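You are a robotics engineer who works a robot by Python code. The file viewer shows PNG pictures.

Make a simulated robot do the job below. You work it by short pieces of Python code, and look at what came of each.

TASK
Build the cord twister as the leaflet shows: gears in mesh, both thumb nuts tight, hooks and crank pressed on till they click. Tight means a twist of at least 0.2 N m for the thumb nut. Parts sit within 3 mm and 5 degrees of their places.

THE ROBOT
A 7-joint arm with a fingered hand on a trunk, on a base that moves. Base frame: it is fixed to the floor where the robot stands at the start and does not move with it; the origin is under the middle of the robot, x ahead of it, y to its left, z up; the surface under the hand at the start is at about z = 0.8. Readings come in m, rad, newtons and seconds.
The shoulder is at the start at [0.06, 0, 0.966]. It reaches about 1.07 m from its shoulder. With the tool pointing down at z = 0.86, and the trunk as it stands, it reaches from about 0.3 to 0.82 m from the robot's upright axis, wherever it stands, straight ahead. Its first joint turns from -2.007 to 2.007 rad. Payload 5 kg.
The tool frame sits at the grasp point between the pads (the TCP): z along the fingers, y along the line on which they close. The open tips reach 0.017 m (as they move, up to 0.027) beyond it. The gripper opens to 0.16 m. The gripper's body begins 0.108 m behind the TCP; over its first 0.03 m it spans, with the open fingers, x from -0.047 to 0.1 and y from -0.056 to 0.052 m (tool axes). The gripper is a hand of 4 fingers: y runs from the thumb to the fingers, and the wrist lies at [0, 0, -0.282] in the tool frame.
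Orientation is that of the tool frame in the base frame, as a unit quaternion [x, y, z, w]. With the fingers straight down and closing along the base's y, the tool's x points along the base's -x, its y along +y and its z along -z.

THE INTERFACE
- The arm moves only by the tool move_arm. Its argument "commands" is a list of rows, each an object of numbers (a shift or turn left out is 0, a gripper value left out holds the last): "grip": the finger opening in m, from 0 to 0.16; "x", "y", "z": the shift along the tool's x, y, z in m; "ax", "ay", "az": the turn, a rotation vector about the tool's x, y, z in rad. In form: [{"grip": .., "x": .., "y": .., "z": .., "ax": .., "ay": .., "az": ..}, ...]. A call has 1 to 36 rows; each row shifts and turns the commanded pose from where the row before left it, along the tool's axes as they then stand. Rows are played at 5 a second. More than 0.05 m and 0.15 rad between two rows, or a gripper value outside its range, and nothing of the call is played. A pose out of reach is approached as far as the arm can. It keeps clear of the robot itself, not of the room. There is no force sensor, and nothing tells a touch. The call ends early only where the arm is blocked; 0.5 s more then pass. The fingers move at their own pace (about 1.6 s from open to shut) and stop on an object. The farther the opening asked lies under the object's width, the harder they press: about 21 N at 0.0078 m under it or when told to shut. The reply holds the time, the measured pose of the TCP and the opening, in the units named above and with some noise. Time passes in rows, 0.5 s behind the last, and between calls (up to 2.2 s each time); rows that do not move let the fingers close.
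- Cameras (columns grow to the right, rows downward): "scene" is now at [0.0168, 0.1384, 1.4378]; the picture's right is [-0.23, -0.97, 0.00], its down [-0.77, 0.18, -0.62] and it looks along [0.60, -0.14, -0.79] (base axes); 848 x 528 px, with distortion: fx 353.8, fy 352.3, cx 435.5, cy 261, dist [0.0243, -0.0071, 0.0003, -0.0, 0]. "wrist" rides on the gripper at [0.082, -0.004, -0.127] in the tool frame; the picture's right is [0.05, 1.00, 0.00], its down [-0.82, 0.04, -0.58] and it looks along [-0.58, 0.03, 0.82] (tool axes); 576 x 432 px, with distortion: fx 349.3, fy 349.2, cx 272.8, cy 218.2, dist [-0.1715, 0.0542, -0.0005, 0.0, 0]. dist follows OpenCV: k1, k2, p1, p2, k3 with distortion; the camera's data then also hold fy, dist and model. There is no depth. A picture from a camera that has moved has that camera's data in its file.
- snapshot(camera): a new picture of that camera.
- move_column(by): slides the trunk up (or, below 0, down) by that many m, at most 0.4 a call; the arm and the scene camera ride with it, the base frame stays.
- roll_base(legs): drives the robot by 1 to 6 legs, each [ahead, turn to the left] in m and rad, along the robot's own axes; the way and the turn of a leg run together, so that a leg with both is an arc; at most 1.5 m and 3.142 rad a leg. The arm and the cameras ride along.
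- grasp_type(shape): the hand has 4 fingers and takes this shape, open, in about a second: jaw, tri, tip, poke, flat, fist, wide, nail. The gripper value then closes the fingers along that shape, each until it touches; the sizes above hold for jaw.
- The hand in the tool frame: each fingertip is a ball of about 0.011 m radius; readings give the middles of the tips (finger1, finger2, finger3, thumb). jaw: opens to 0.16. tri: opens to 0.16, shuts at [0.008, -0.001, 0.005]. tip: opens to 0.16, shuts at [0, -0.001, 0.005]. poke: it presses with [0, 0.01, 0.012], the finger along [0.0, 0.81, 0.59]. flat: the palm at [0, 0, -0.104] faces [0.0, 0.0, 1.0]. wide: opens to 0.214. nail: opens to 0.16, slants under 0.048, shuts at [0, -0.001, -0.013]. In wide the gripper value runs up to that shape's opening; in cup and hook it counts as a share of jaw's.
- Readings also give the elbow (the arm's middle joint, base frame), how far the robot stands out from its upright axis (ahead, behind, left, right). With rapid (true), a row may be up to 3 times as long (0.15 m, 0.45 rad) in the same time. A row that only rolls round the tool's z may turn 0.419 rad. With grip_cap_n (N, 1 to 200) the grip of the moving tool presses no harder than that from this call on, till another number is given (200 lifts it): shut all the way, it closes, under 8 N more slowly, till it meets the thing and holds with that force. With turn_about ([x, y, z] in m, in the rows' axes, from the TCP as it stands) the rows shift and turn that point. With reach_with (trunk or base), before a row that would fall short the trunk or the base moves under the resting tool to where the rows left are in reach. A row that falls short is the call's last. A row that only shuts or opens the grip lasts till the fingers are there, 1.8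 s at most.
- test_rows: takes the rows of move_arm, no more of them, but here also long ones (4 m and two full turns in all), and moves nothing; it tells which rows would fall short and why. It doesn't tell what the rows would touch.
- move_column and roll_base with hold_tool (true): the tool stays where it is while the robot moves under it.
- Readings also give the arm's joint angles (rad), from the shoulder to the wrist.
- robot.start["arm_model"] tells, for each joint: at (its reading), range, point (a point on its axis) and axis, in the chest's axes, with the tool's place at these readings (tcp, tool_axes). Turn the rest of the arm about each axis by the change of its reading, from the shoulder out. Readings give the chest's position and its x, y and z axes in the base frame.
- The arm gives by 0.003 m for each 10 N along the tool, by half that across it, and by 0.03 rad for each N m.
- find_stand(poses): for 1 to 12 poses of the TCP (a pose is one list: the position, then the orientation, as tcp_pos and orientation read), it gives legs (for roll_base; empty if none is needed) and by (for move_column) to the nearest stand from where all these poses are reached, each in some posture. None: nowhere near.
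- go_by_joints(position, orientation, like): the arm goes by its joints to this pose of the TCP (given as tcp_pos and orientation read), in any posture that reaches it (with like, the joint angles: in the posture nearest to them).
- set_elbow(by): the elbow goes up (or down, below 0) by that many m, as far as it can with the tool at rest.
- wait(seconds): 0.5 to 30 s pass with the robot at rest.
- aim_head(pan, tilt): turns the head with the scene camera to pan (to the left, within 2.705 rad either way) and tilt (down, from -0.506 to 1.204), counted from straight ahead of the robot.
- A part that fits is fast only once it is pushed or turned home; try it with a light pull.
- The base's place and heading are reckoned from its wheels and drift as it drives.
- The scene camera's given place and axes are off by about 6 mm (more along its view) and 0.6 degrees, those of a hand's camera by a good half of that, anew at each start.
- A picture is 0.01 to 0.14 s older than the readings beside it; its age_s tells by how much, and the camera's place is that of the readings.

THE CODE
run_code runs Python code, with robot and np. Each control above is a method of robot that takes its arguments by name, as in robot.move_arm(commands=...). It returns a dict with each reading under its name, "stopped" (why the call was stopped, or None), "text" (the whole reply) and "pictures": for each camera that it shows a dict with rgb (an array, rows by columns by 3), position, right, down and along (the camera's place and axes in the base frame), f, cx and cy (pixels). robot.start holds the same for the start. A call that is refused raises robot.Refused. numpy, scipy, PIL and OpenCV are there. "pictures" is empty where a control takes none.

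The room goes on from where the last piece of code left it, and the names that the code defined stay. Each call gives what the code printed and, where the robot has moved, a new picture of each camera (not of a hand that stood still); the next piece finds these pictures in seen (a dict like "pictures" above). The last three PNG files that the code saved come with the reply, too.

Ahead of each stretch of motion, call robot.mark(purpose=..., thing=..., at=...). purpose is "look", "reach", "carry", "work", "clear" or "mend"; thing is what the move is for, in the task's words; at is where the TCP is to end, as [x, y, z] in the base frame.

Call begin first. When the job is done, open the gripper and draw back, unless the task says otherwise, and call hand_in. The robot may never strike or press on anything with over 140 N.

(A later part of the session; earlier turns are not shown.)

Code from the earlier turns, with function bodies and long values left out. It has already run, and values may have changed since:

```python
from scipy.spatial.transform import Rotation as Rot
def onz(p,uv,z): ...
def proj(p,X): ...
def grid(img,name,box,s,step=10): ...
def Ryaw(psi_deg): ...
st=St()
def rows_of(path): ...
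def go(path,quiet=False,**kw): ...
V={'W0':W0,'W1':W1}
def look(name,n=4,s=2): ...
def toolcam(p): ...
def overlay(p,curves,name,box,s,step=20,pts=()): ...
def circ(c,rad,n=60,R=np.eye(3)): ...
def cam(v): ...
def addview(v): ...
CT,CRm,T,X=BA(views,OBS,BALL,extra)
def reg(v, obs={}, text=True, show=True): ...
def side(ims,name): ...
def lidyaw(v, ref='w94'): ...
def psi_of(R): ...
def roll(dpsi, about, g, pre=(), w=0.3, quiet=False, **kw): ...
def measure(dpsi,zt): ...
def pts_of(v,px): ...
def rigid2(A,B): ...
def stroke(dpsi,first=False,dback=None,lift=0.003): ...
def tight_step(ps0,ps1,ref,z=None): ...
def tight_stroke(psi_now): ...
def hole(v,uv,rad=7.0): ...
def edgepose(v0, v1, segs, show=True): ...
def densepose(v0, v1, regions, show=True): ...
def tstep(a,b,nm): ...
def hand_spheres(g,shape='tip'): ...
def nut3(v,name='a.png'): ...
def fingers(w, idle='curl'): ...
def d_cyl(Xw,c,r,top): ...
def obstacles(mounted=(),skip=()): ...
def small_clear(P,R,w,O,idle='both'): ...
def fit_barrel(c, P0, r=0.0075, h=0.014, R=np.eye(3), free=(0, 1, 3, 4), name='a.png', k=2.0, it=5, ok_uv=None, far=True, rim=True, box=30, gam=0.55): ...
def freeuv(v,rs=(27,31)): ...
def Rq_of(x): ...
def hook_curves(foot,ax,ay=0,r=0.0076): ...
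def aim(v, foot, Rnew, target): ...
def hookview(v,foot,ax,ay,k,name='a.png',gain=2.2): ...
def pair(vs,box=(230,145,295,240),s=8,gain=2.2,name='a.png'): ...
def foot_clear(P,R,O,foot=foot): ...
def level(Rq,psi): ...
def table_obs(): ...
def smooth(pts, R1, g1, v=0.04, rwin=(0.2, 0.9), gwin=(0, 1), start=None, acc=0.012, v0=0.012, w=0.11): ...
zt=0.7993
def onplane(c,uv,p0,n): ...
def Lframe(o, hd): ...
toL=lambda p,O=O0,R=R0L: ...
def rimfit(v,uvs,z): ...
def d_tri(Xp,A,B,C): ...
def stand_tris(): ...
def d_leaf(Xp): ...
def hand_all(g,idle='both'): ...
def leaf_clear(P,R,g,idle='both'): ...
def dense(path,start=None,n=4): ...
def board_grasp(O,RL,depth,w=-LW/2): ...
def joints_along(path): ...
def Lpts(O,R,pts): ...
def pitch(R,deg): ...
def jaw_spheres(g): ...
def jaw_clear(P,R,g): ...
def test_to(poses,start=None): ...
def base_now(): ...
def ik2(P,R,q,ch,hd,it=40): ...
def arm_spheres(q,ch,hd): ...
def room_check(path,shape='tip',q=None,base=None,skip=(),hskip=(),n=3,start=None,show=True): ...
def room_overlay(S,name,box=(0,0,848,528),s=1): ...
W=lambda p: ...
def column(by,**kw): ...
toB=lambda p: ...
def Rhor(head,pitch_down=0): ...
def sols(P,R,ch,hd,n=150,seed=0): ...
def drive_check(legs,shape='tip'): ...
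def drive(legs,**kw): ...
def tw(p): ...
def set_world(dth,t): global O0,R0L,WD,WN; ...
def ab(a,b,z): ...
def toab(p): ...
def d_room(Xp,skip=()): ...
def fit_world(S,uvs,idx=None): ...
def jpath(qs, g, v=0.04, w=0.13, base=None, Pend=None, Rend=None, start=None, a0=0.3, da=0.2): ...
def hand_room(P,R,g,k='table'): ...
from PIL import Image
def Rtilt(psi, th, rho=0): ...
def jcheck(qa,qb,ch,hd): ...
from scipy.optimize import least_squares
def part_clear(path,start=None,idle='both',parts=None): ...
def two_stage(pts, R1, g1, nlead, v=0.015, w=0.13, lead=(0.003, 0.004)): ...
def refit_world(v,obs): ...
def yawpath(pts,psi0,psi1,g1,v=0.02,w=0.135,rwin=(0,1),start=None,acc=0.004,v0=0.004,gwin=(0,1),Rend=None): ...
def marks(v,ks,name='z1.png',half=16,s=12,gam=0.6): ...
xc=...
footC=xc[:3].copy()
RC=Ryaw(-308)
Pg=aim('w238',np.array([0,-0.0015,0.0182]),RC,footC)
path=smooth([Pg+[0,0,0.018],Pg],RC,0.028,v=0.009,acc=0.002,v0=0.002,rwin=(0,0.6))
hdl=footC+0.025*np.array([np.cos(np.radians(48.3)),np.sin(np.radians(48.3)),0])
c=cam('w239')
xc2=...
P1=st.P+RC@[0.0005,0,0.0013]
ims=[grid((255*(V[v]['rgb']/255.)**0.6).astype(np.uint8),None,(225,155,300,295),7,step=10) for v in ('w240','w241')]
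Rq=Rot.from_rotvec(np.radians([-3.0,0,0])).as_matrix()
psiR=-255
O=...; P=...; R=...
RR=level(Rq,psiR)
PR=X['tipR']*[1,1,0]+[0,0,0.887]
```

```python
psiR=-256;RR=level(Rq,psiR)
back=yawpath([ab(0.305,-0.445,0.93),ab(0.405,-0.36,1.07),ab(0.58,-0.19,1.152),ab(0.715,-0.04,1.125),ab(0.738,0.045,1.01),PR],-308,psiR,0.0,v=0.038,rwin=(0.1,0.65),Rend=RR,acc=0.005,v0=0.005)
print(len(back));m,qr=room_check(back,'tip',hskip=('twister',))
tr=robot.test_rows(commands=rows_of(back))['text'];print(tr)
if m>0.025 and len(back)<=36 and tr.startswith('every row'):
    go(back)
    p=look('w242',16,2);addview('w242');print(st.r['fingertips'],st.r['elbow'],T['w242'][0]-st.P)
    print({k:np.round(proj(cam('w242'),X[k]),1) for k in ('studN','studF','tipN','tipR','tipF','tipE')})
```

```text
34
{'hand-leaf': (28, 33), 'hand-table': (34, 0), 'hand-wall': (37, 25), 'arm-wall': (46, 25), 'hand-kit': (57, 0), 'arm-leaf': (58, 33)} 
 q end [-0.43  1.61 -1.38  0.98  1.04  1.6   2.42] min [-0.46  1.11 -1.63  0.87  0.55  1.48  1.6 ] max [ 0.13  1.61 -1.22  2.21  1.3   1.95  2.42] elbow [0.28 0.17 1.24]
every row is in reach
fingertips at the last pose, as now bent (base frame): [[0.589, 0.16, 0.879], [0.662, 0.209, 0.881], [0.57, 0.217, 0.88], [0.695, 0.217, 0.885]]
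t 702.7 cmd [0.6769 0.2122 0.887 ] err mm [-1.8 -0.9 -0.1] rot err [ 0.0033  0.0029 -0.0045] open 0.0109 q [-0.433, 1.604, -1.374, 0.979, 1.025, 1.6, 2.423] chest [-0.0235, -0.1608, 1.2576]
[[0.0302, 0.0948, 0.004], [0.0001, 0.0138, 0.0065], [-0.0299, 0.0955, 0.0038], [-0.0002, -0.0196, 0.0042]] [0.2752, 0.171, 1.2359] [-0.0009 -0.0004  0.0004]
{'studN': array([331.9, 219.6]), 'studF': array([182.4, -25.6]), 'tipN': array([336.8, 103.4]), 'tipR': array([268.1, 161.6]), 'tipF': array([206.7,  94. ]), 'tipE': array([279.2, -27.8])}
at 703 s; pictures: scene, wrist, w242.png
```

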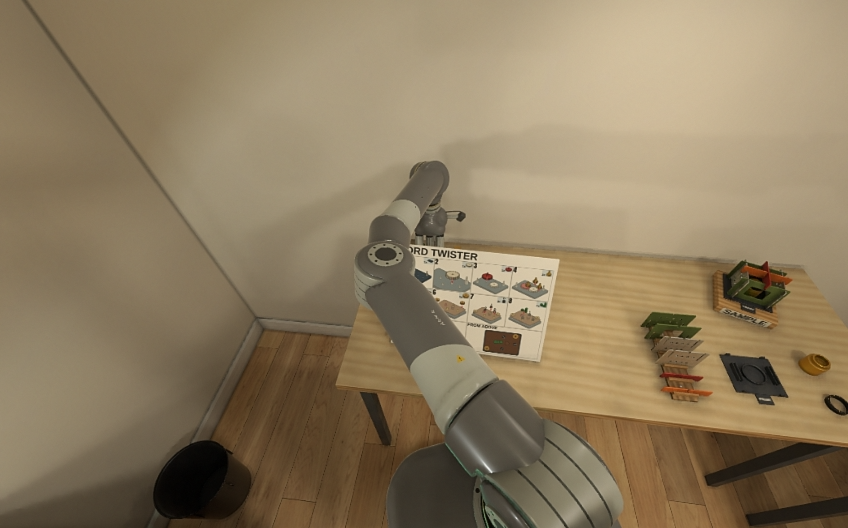

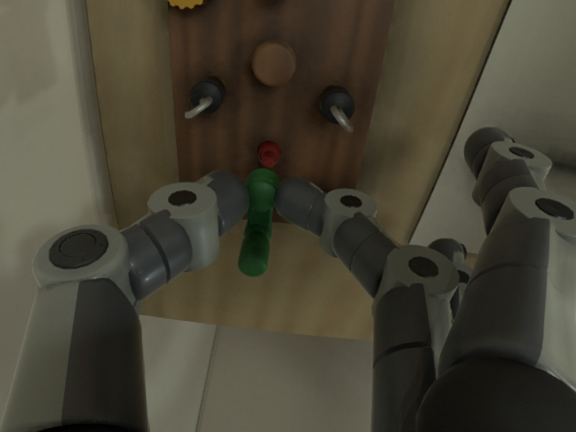

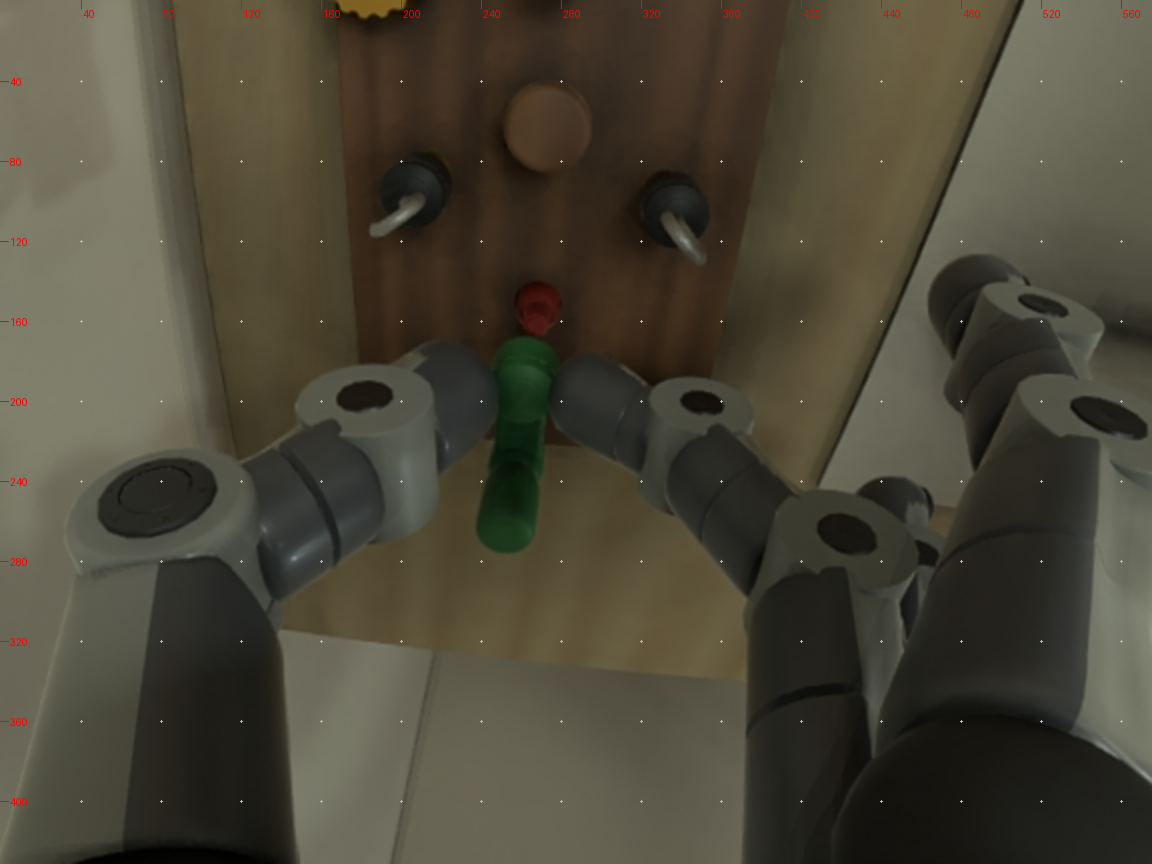

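```python
X['knobT']=X['pinC']*[1,1,0]+[0,0,0.850];X['topF']=X['tipF']*[1,1,0]+[0,0,0.8487];X['topN']=X['tipN']*[1,1,0]+[0,0,0.8487]
def marks2(v,name='z1.png',half=26,s=10,gam=0.6,ks=('tipR','knobT','topF','topN')):
    c=cam(v);ims=[]
    for k in ks:
        u=proj(c,X[k]);u0=np.round(u).astype(int);box=(u0[0]-half,max(u0[1]-half,0),u0[0]+half,max(u0[1]-half,0)+2*half)
        sub=c['rgb'][box[1]:box[3],box[0]:box[2]];q=dict(c);q['rgb']=(np.clip(c['rgb']/np.percentile(sub,99),0,1)**gam*255).astype(np.uint8)
        cur=[X[k][None]]+{'tip':[circ(X[k],0.0028,16),circ(X[k]-[0,0,0.0075],0.006,24),circ(X[k]-[0,0,0.0163],0.006,24)],'kno':[circ(X[k],0.009,36)],'top':[circ(X[k],0.0078,30),circ(X[k]-[0,0,0.0119],0.0078,30)]}[k[:3]]
        overlay(q,cur,'/tmp/t.png',box,s,5);ims.append(Image.open('/tmp/t.png').copy());print(k,np.round(u,1),end=' ')
    W=Image.new('RGB',(2*ims[0].width,((len(ims)+1)//2)*ims[0].height))
    for i,im in enumerate(ims): W.paste(im,((i%2)*im.width,(i//2)*im.height))
    W.save(name);print()
marks2('w242')
ims=[grid((255*np.clip(V[v]['rgb']/np.percentile(V[v]['rgb'][155:295,225:300],99),0,1)**0.6).astype(np.uint8),None,(225,155,300,295),7,step=10) for v in ('w240','w242')]
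side(ims,'z2.png')
```

```text
tipR [268.1 161.6] knobT [273.4  62.3] topF [204.8  96.5] topN [337.9 106.1]
at 703 s; pictures: t.png, z1.png, z2.png
```

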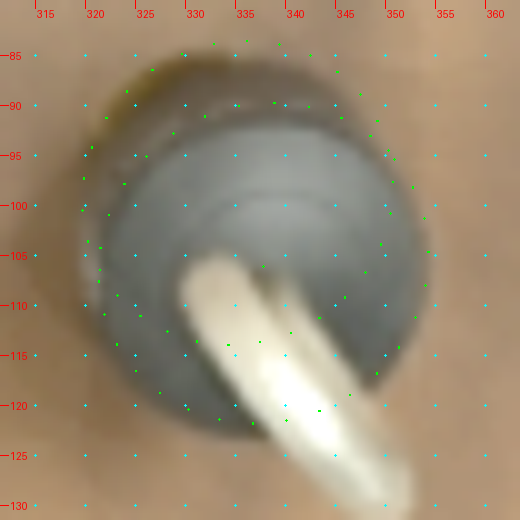

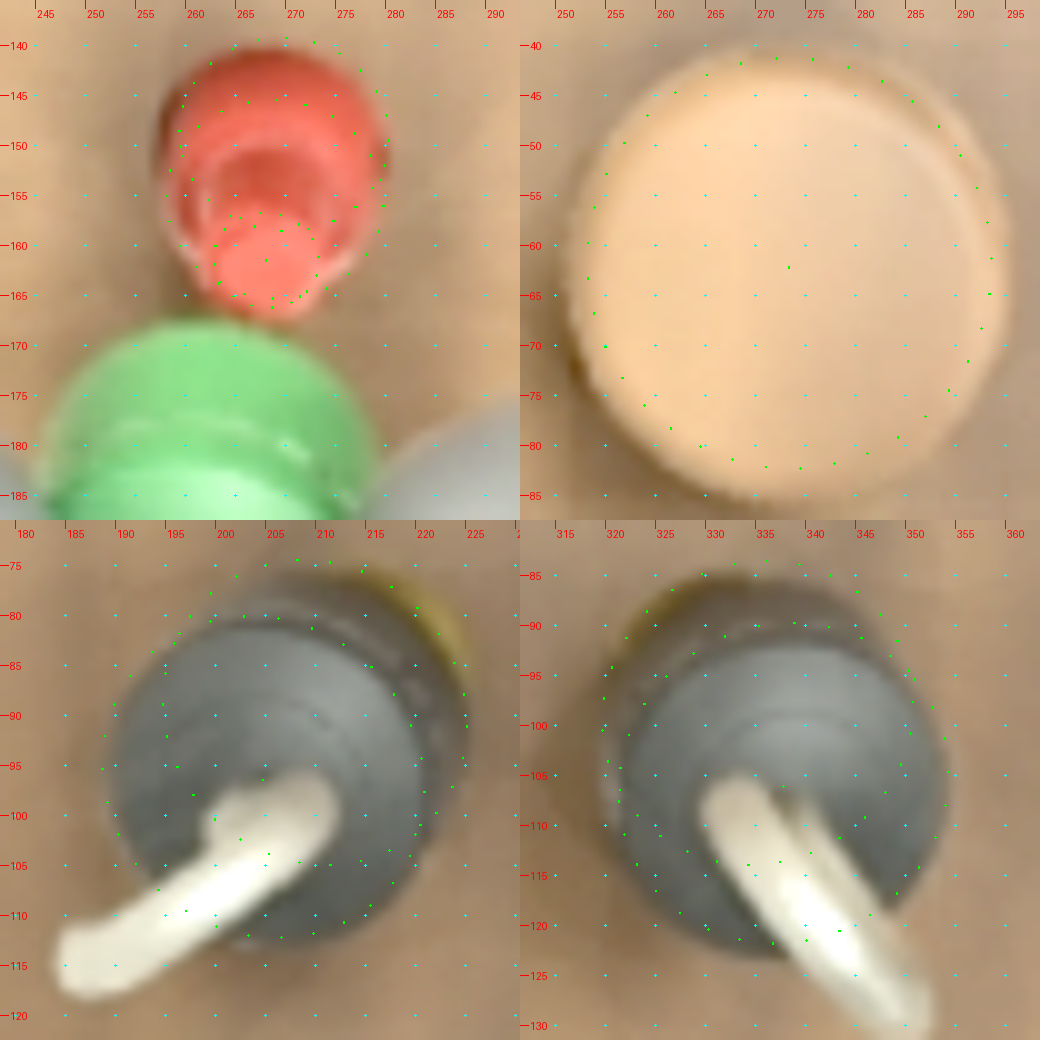

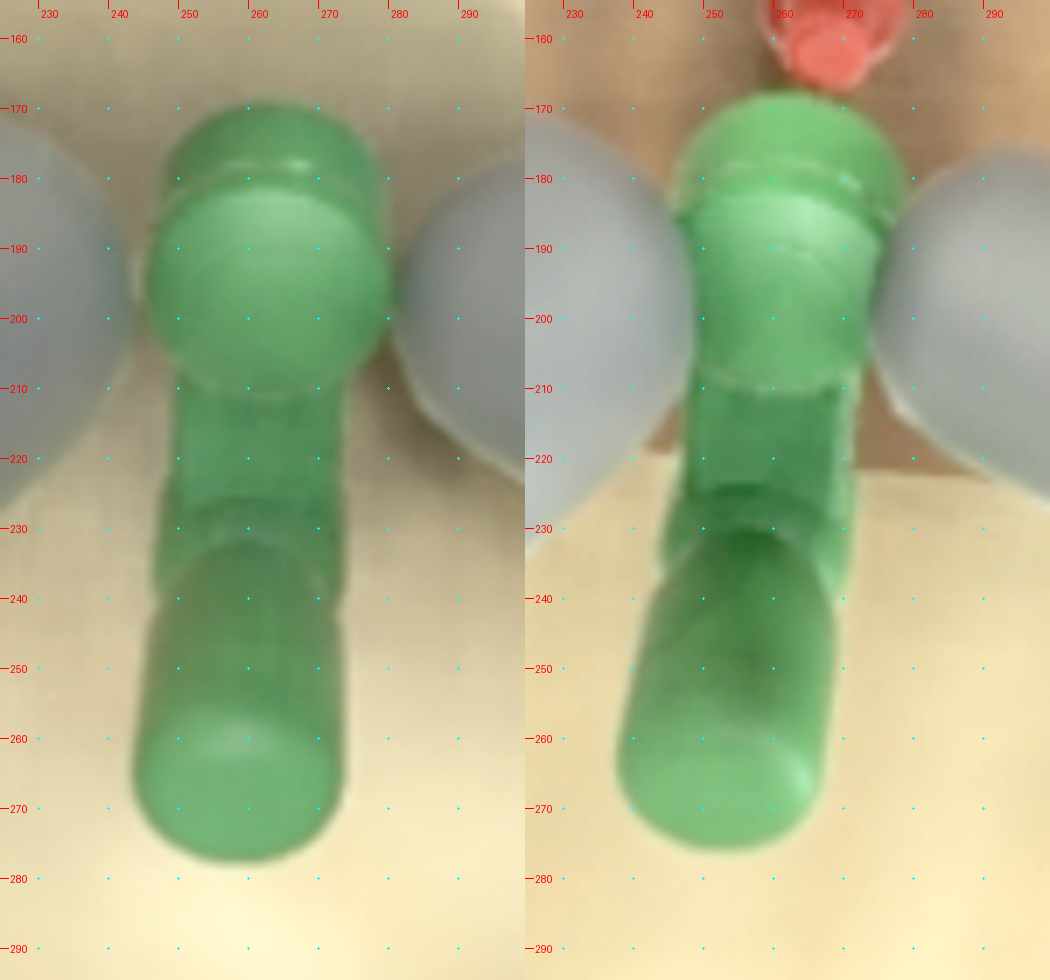

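```python
reg('w242',{'tipR':(267.7,162.3),'knobT':(273.2,63.9),'topF':(205.0,97.3),'topN':(337.7,107.6)},text=False)
tc0=toolcam(V['w240']);P0_,R0_=T['w240'];z0=0.0188;print('table in tool at grasp',(R0_.T@(xc2[:3]-P0_)))
feat=[((263,168.8),0.0),((262.5,181.6),0.0118),((262,211.5),0.0118),((261,225.6),0.0095),((260,231.8),0.011),((258.7,278),0.030)]
def ontoolz(c,uv,z): return onz(c,uv,z)
PF=np.array([onz(tc0,uv,z0-h) for uv,h in feat]);print(np.round(PF*1e3,1))
foot0=np.array([PF[0][0]-0.0078,PF[0][1],z0]);print(foot0)
def crank_pose(v,uvs):
    c=toolcam(V[v])
    def f(x): return np.r_[((proj(c,(PF-foot0)@Rot.from_rotvec(x[3:]).as_matrix().T+foot0+x[:3])-uvs)/0.35).ravel(),(x[2]-0.0003)/0.0007]
    so=least_squares(f,np.zeros(6),x_scale=[.001]*3+[.02]*3);x=so.x;sd=np.sqrt(np.diag(np.linalg.inv(so.jac.T@so.jac)))
    print('foot',np.round((foot0+x[:3])*1e3,2),'rot deg',np.round(np.degrees(x[3:]),1),'sd',np.round(sd[:3]*1e3,2),np.round(np.degrees(sd[3:]),1),'res',np.round(so.fun*0.35,1));return foot0+x[:3],Rot.from_rotvec(x[3:]).as_matrix()
fC,RqC=crank_pose('w242',np.array([(262.2,167.3),(260.7,181.6),(260,210.7),(257.7,223.5),(256.5,230),(252.8,276.3)]))
P,R=T['w242'];print('axis in world deg',np.degrees(R@RqC[:,2])[:2],'foot-tip',np.round((P+R@fC-X['tipR'])*1e3,2),'grasp-time tool tilt',np.degrees(R0_[:,2])[:2])
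```

```text
reg ['tipR', 'knobT', 'topF', 'topN'] shift mm [ 0.07 -0.65  0.24  0.09 -0.24  1.11] res [ 0.2  0.2  0.1 -0.3 -0.1  0.3 -0.2 -0.2] pose-cmd [-0.83 -1.09  0.62]
table in tool at grasp [-0.0001 -0.0001  0.0194]
[[  8.   -1.2  18.8]
 [  7.9  -1.1   7. ]
 [ -7.8  -0.8   7. ]
 [-17.5  -1.1   9.3]
 [-20.1  -1.4   7.8]
 [-32.2  -1.1 -11.2]]
[ 0.0002 -0.0012  0.0188]
foot [ 1.15 -1.82 18.58] rot deg [-1.7  3.   2.1] sd [0.38 0.12 0.52] [0.6 0.7 0.4] res [ 0.1  0.3  0.2 -0.  -0.7 -0.2  0.2  0.2  0.1 -0.2  0.1 -0.1 -0.3]
axis in world deg [ 1.7883 -2.5438] foot-tip [ 2.11 -1.52 25.09] grasp-time tool tilt [ 0.1466 -0.0872]
at 703 s; pictures: none, as the robot has not moved
```

```python
fC=fC+[0.0,0,0.0004]
Rq2=Rot.from_rotvec(np.radians([-1.8,2.7,0])).as_matrix()
RR=level(Rq2,psiR)
Pa=aim('w242',fC,RR,X['tipR']+[0,0,0.0025]);print(Pa-st.P)
path=smooth([Pa+[0,0,0.008],Pa],RR,0.0,v=0.006,acc=0.002,v0=0.002,rwin=(0,0.6));print(len(path))
O=obstacles(('E','F','N'),('R',));Pseat=Pa-[0,0,0.016];print(small_clear(Pseat,RR,0.012,O),small_clear(Pseat,RR,0.026,O),leaf_clear(Pseat,RR,0.02))
room_check(path+[(Pseat,RR,0.0)],'tip',hskip=('twister',))
go(path)
p=look('w243',16,0);addview('w243');print(st.r['fingertips'],T['w243'][0]-st.P)
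marks2('w243')
ims=[grid((255*np.clip(V[v]['rgb']/np.percentile(V[v]['rgb'][145:285,225:300],99),0,1)**0.6).astype(np.uint8),None,(225,145,300,285),7,step=10) for v in ('w242','w243')]
side(ims,'z2.png')
```

```text
[-0.0015  0.0007 -0.0221]
6
(np.float64(0.011839224622058872), 'wireF') (np.float64(0.01197757900492906), 'nutN') 0.021198705312022333
{'hand-leaf': (21, 6), 'hand-table': (28, 6), 'arm-leaf': (29, 6), 'hand-wall': (63, 0), 'arm-wall': (69, 6), 'hand-legBL': (143, 6)} 
 q end [-0.39  1.65 -1.33  0.93  1.08  1.57  2.42] min [-0.43  1.61 -1.37  0.93  1.03  1.57  2.4 ] max [-0.39  1.65 -1.33  0.98  1.08  1.6   2.42] elbow [0.29 0.16 1.22]
t 704.2 cmd [0.6753 0.2129 0.8649] err mm [-0.5 -0.1  0.8] rot err [ 0.0003  0.0001 -0.0033] open 0.0109 q [-0.401, 1.621, -1.335, 0.951, 1.056, 1.588, 2.416] chest [-0.0236, -0.1608, 1.2576]
[[0.0302, 0.0948, 0.004], [0.0001, 0.0138, 0.0065], [-0.0299, 0.0955, 0.0038], [-0.0002, -0.0196, 0.0042]] [-0.0009  0.      0.0001]
tipR [262.1 177.5] knobT [267.1  68.5] topF [188.3 107.6] topN [341.5 117.9]
at 704 s; pictures: scene, wrist, t.png, z1.png, z2.png
```

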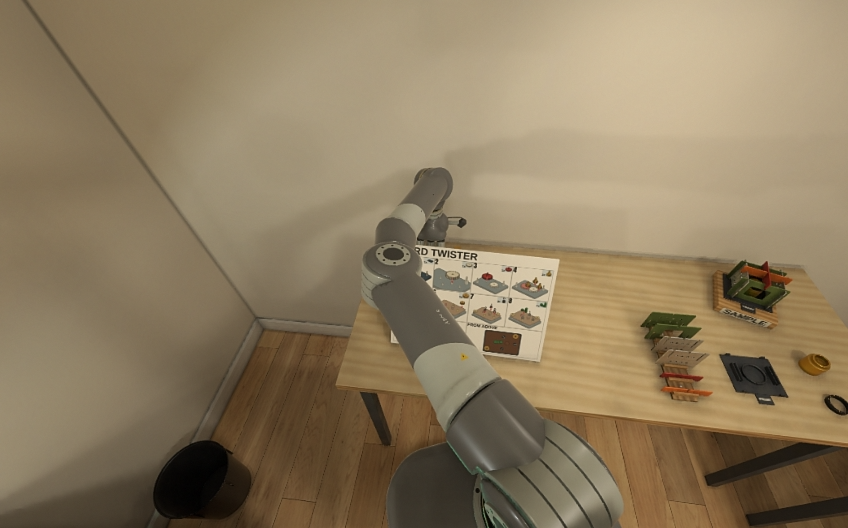

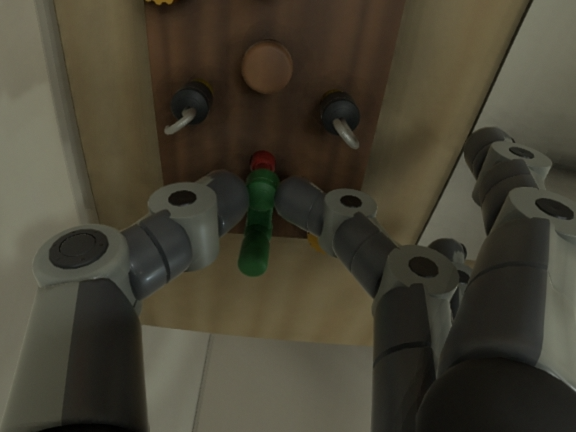

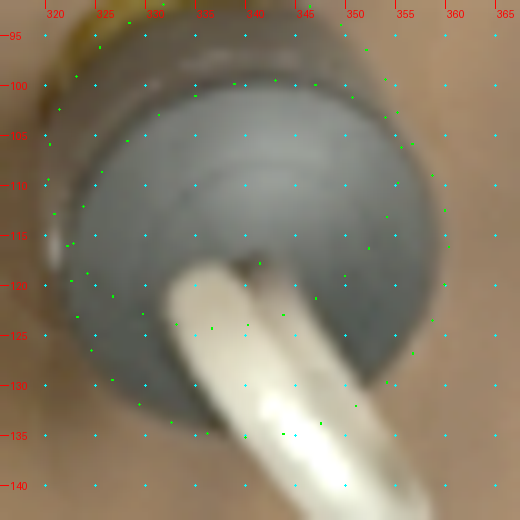

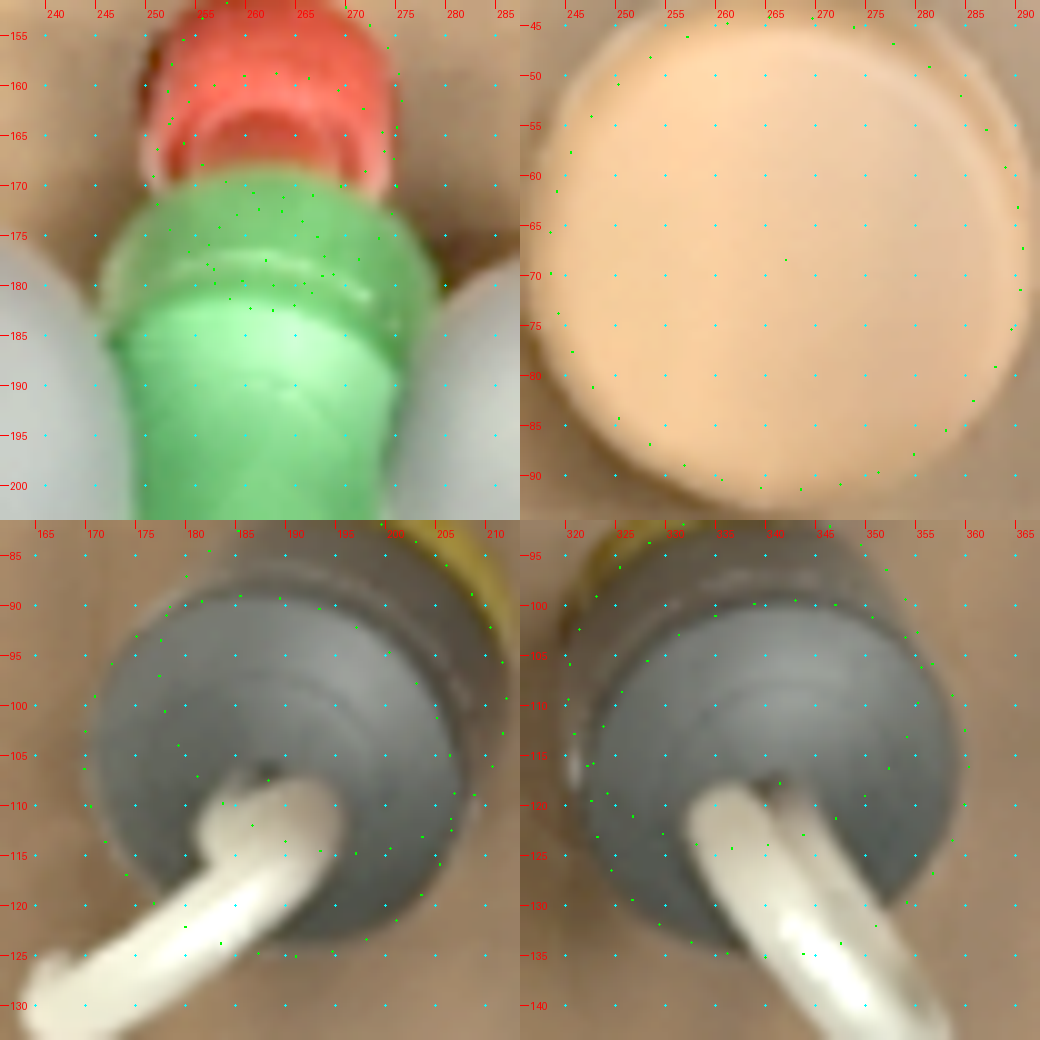

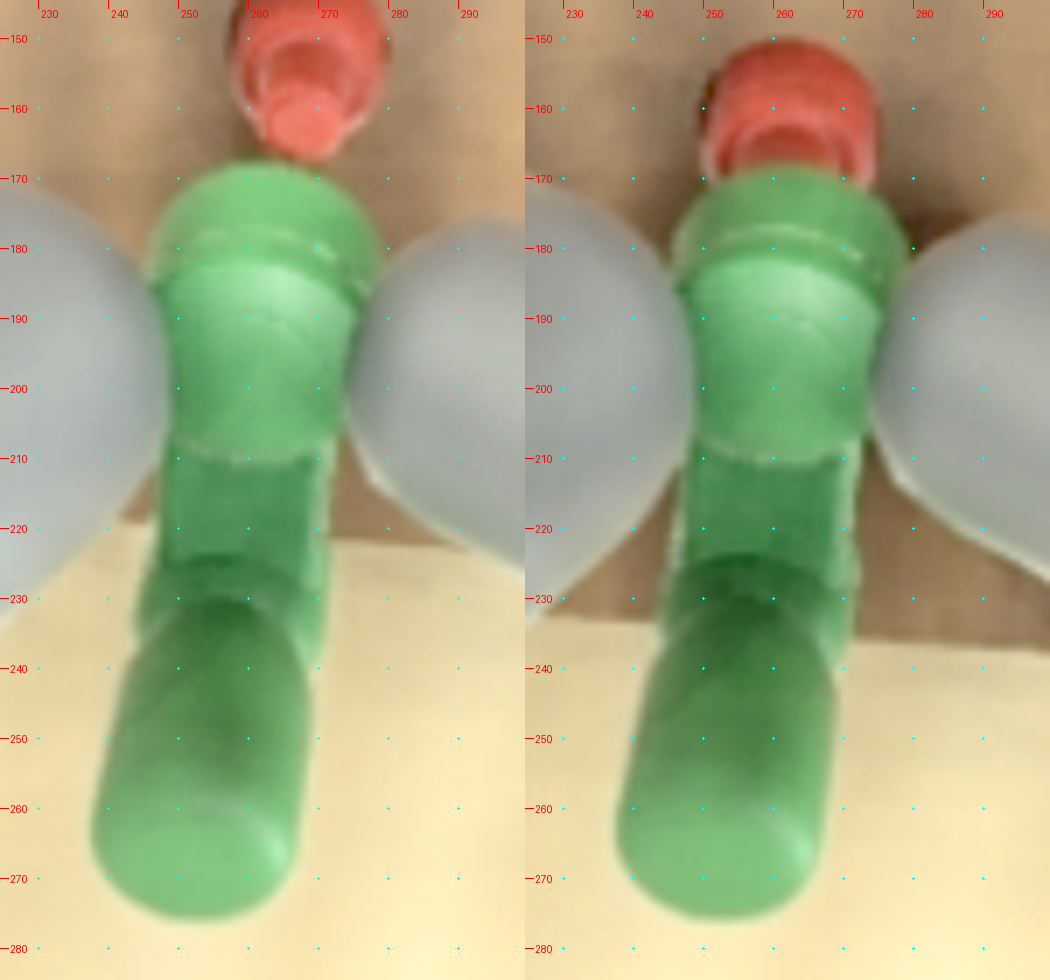

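```python
reg('w243',{'knobT':(266.4,68.2),'topF':(188.8,106.6),'topN':(340.8,117.6)},text=False)
hookview('w243',fC,-1.8,2.7,'R',gain=2.6)
```

```text
reg ['knobT', 'topF', 'topN'] shift mm [-0.18 -0.15  0.88  0.03 -0.56  0.61] res [ 0.4 -0.  -0.3  0.4 -0.  -0.3] pose-cmd [-1.03 -0.13  0.96]
foot - tip mm [-0.15  0.91  2.84] hook axis in world deg [ 0.  -0.1]
at 704 s; pictures: a.png
```

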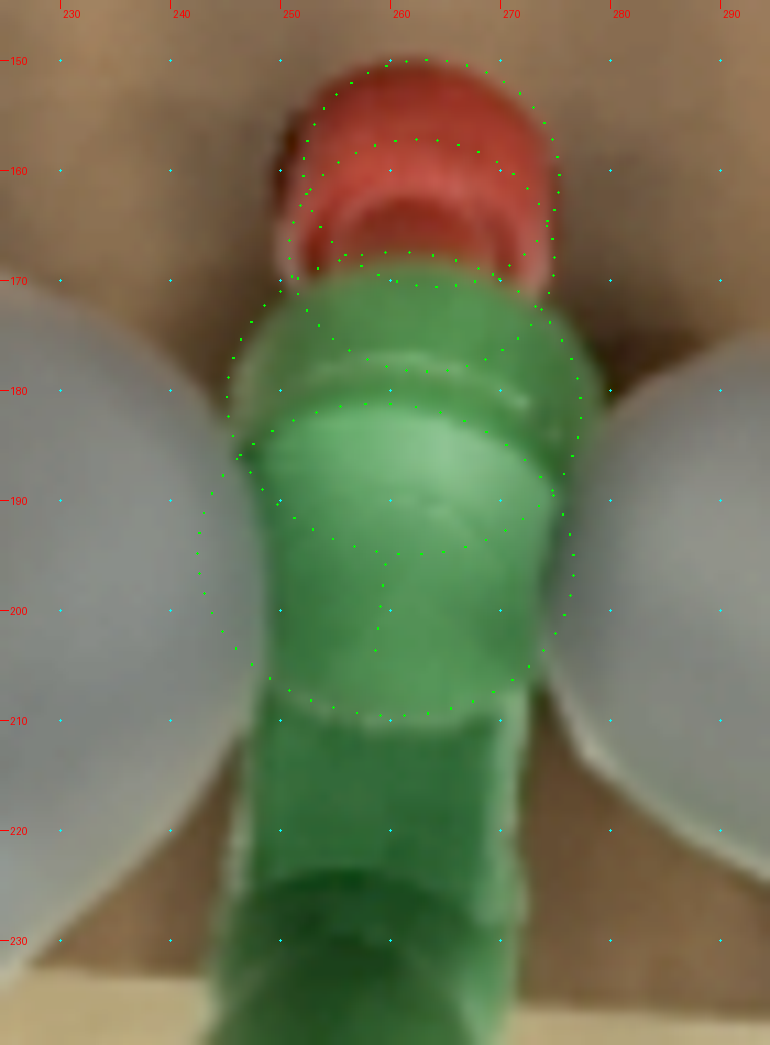

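```python
fC=fC+[-0.0002,0.0004,0]
d=RR@[0.001,-0.00055,0];d[2]=0
P1=st.P+d-[0,0,0.001]
path=[(P1,RR,0.0)]+[(P1-[0,0,z],RR,0.0) for z in (0.0015,0.0032,0.0049,0.0062)]
robot.mark(purpose='carry',thing='crank',at=path[-1][0].tolist())
go(path)
p=look('w244',16,0);addview('w244');print(st.r['fingertips'],T['w244'][0]-st.P)
marks2('w244',half=30,s=9)
hookview('w244',fC,-1.8,2.7,'R',gain=2.6)
```

```text
t 705.5 cmd [0.6761 0.2121 0.8577] err mm [-1.7 -0.8  0.1] rot err [-0.0056  0.0023 -0.0062] open 0.0109 q [-0.396, 1.63, -1.332, 0.942, 1.063, 1.578, 2.423] chest [-0.0234, -0.1609, 1.2576]
[[0.0302, 0.0948, 0.004], [0.0001, 0.0138, 0.0065], [-0.0299, 0.0955, 0.0038], [-0.0002, -0.0196, 0.0042]] [-0.0019 -0.0008  0.0005]
tipR [259.8 188. ] knobT [264.1  77.1] topF [183.  117.2] topN [341.4 127.5] 
foot - tip mm [-0.66 -0.51 -4.84] hook axis in world deg [-0.1 -0.2]
at 705 s; pictures: scene, wrist, t.png, z1.png, a.png
```

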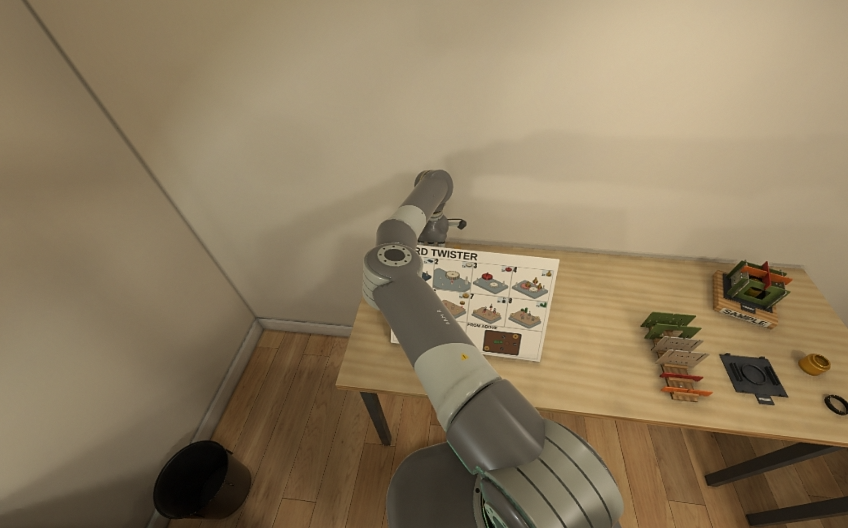

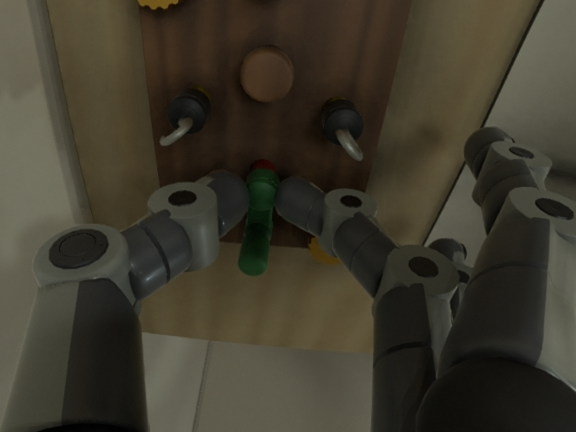

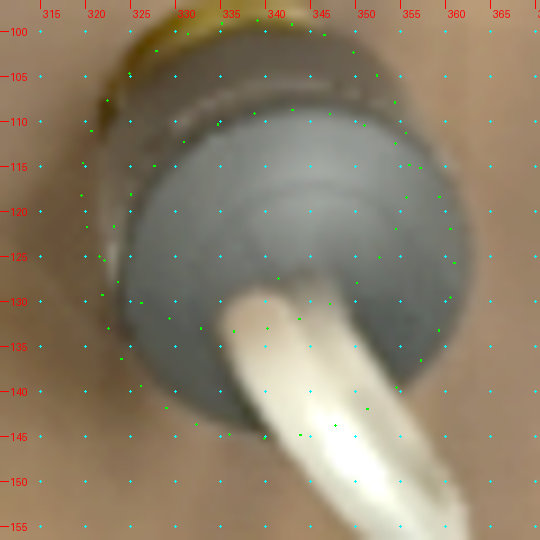

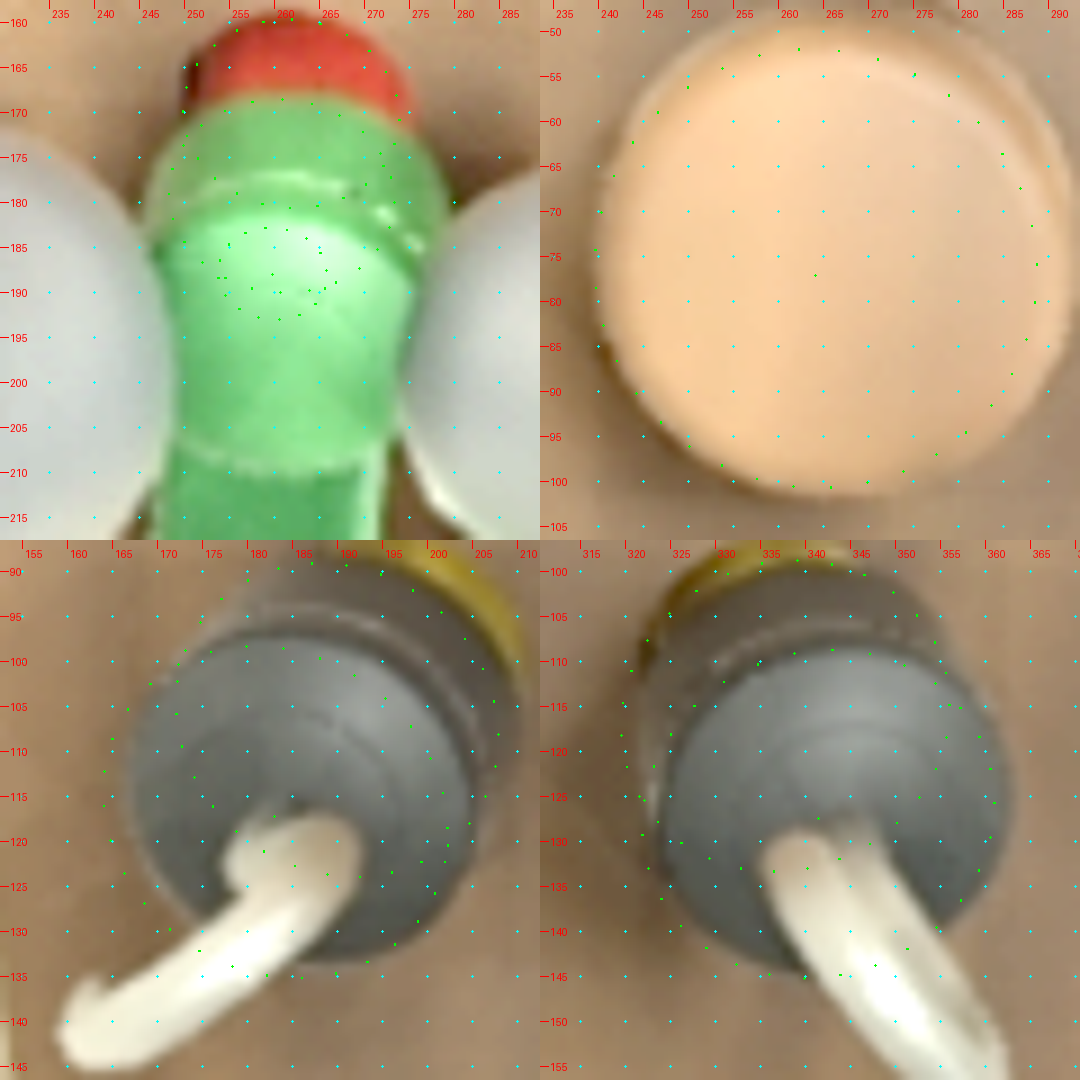

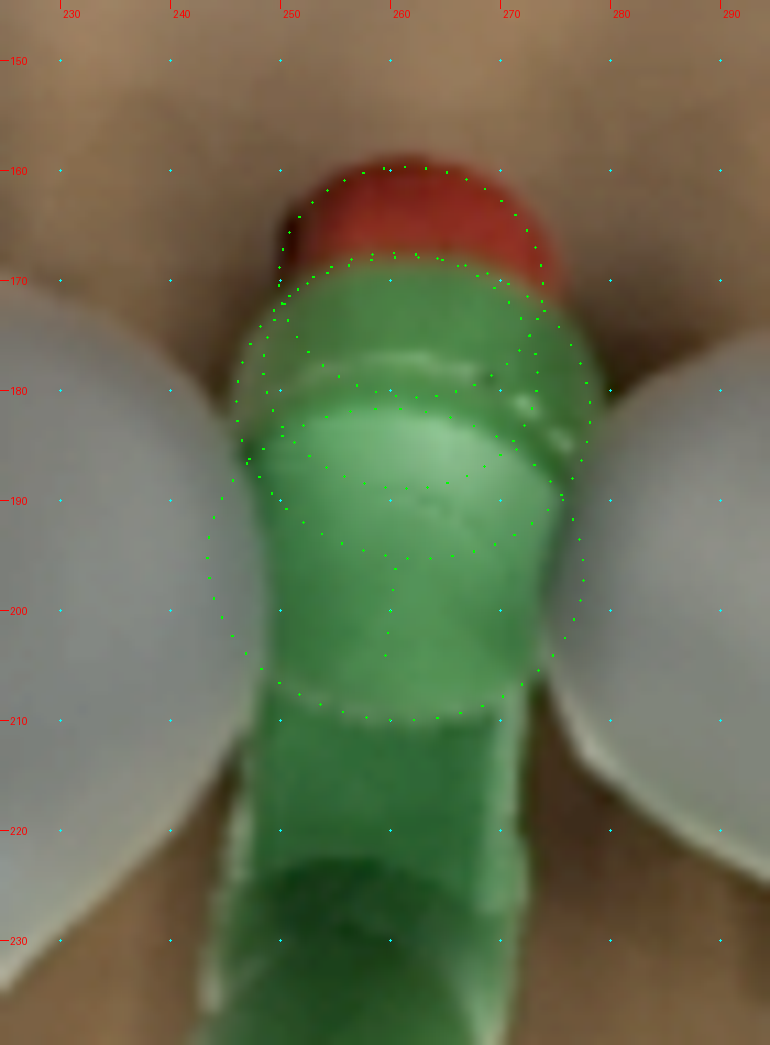

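```python
reg('w244',{'knobT':(266.1,75.8),'topF':(185.7,115.4),'topN':(343.7,126.7)},text=False)
P,R=T['w244'];e=P+R@fC-X['tipR'];print('foot-tip',e*1e3)
P1=st.P.copy()
path=[(P1-[0,0,z],RR,0.0) for z in (0.0017,0.0034,0.0051,0.0068,0.0085,0.0099,0.0108)]
robot.mark(purpose='work',thing='crank',at=path[-1][0].tolist())
go(path,grip_cap_n=15)
p=look('w245',16,0);addview('w245');print(st.r['fingertips'],T['w245'][0]-st.P)
marks2('w245',half=30,s=9)
hookview('w245',fC,-1.8,2.7,'R',gain=2.6)
```

```text
reg ['knobT', 'topF', 'topN'] shift mm [ 0.7   0.56  0.51  0.14 -0.78  0.85] res [ 0.5  0.  -0.3  0.4 -0.2 -0.4] pose-cmd [-1.15 -0.19  1.  ]
foot-tip [ 0.0627  0.0581 -4.3229]
t 707.1 cmd [0.6761 0.2121 0.8469] err mm [-1.4  0.5  7.6] rot err [-0.0005 -0.0043 -0.0019] open 0.0128 q [-0.393, 1.637, -1.326, 0.937, 1.072, 1.562, 2.428] chest [-0.0252, -0.1614, 1.2581]
[[0.0298, 0.0952, 0.0048], [0.0001, 0.0138, 0.0065], [-0.0299, 0.0955, 0.0038], [-0.0005, -0.0173, 0.0025]] [-0.0009  0.      0.007 ]
tipR [261.8 192.1] knobT [267.   78.9] topF [183.3 119.6] topN [346.2 131.1] 
foot - tip mm [ 0.38  0.35 -9.07] hook axis in world deg [ 0.3 -0.1]
at 707 s; pictures: scene, wrist, t.png, z1.png, a.png
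```

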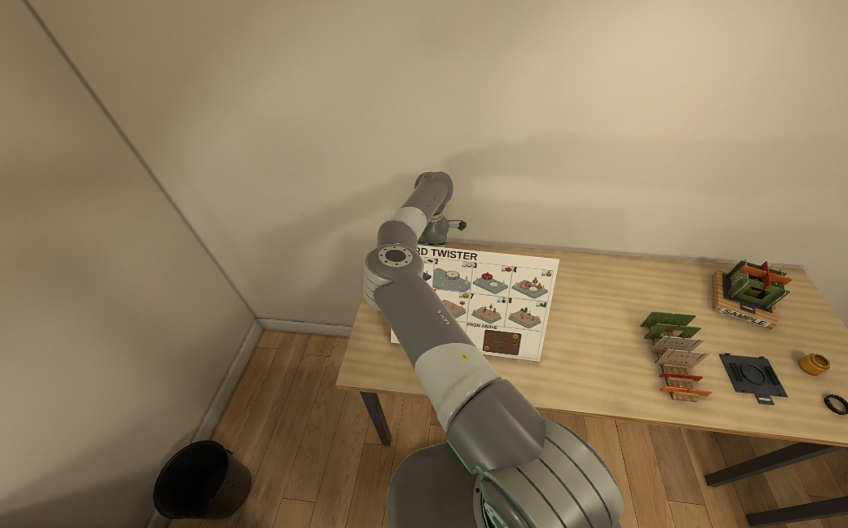

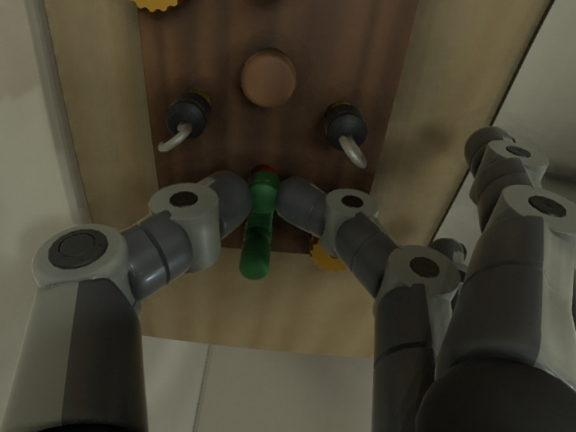

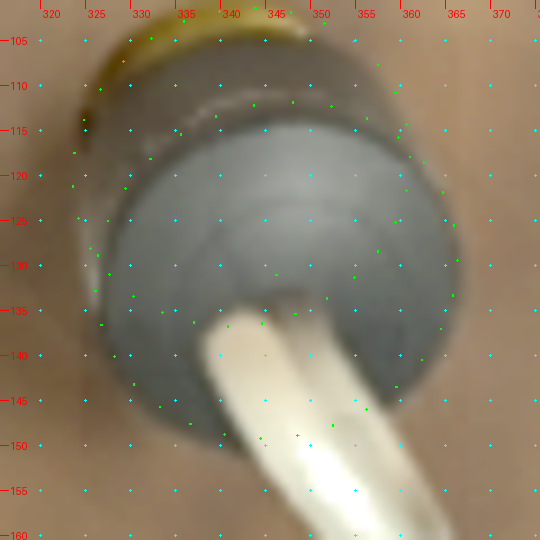

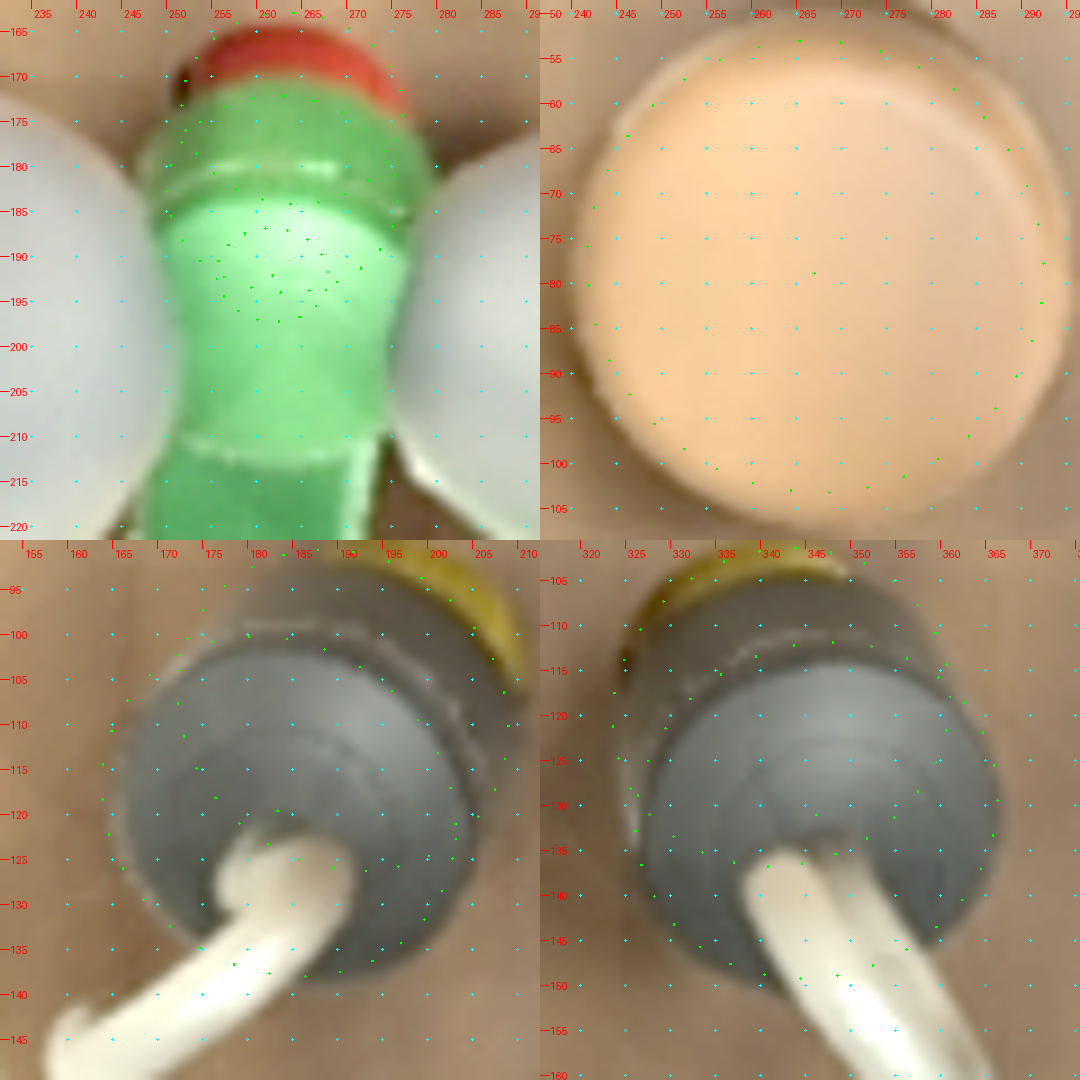

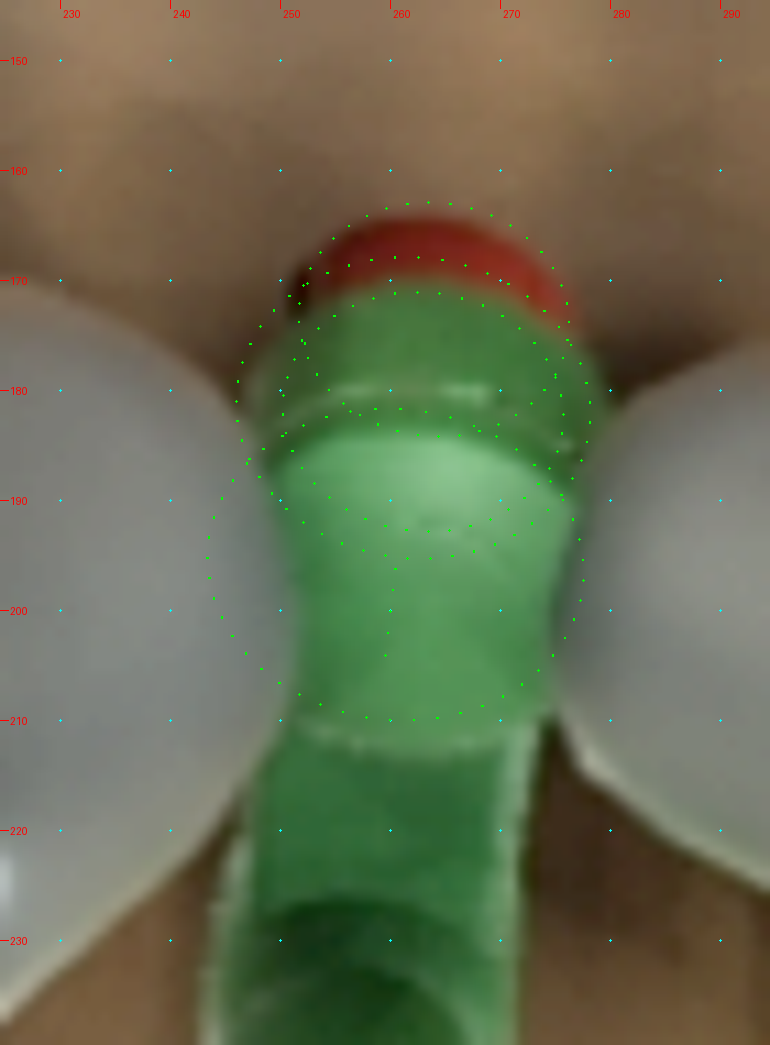

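```python
Pr=st.P.copy();Pr[2]=0.8495
robot.mark(purpose='work',thing='crank',at=Pr.tolist())
go([(Pr+[0,0,0.001],RR,0.021),(Pr,RR,0.021),(Pr,RR,0.021),(Pr,RR,0.0)],grip_cap_n=6)
p=look('w246',16,0);addview('w246');print(st.r['fingertips'],T['w246'][0]-st.P)
go([(Pr+[0,0,z],RR,0.0) for z in (0.0016,0.0032,0.0047)])
p=look('w247',16,0);addview('w247');print(st.r['fingertips'],T['w247'][0]-st.P,T['w247'][0]-T['w246'][0])
ims=[grid((255*np.clip(V[v]['rgb']/np.percentile(V[v]['rgb'][150:290,225:300],99),0,1)**0.6).astype(np.uint8),None,(225,150,300,290),7,step=10) for v in ('w246','w247')]
side(ims,'z2.png')
marks2('w246','z0.png',half=30,s=9);marks2('w247','z1.png',half=30,s=9)
side(ims,'z2.png')
```

```text
t 708.3 cmd [0.6761 0.2121 0.8495] err mm [-1.8  1.2  1.9] rot err [-0.0025 -0.0002 -0.0034] open 0.0138 q [-0.393, 1.639, -1.323, 0.935, 1.07, 1.562, 2.429] chest [-0.0228, -0.1609, 1.2584]
[[0.0299, 0.1106, -0.0045], [0.0001, 0.0138, 0.0065], [-0.0297, 0.111, -0.0034], [-0.0003, -0.0212, 0.0032]] [-0.0017  0.001   0.0016]
t 709.3 cmd [0.6761 0.2121 0.8542] err mm [-1.2  0.2 -1.1] rot err [-0.0012  0.0014 -0.0046] open 0.013 q [-0.393, 1.634, -1.323, 0.939, 1.065, 1.567, 2.428] chest [-0.0226, -0.1607, 1.2583]
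[[0.0294, 0.0953, 0.0041], [-0.0007, 0.0156, 0.0058], [-0.0294, 0.0971, 0.004], [-0.0003, -0.0212, 0.0032]] [-0.0007  0.     -0.0006] [ 0.0009 -0.001   0.0024]
tipR [260.2 193.5] knobT [265.1  77.9] topF [179.8 119.9] topN [346.3 131. ] 
tipR [262.  192.7] knobT [267.1  79.4] topF [183.2 120.5] topN [346.6 131.3]
at 709 s; pictures: scene, wrist, t.png, z1.png, z2.png
```

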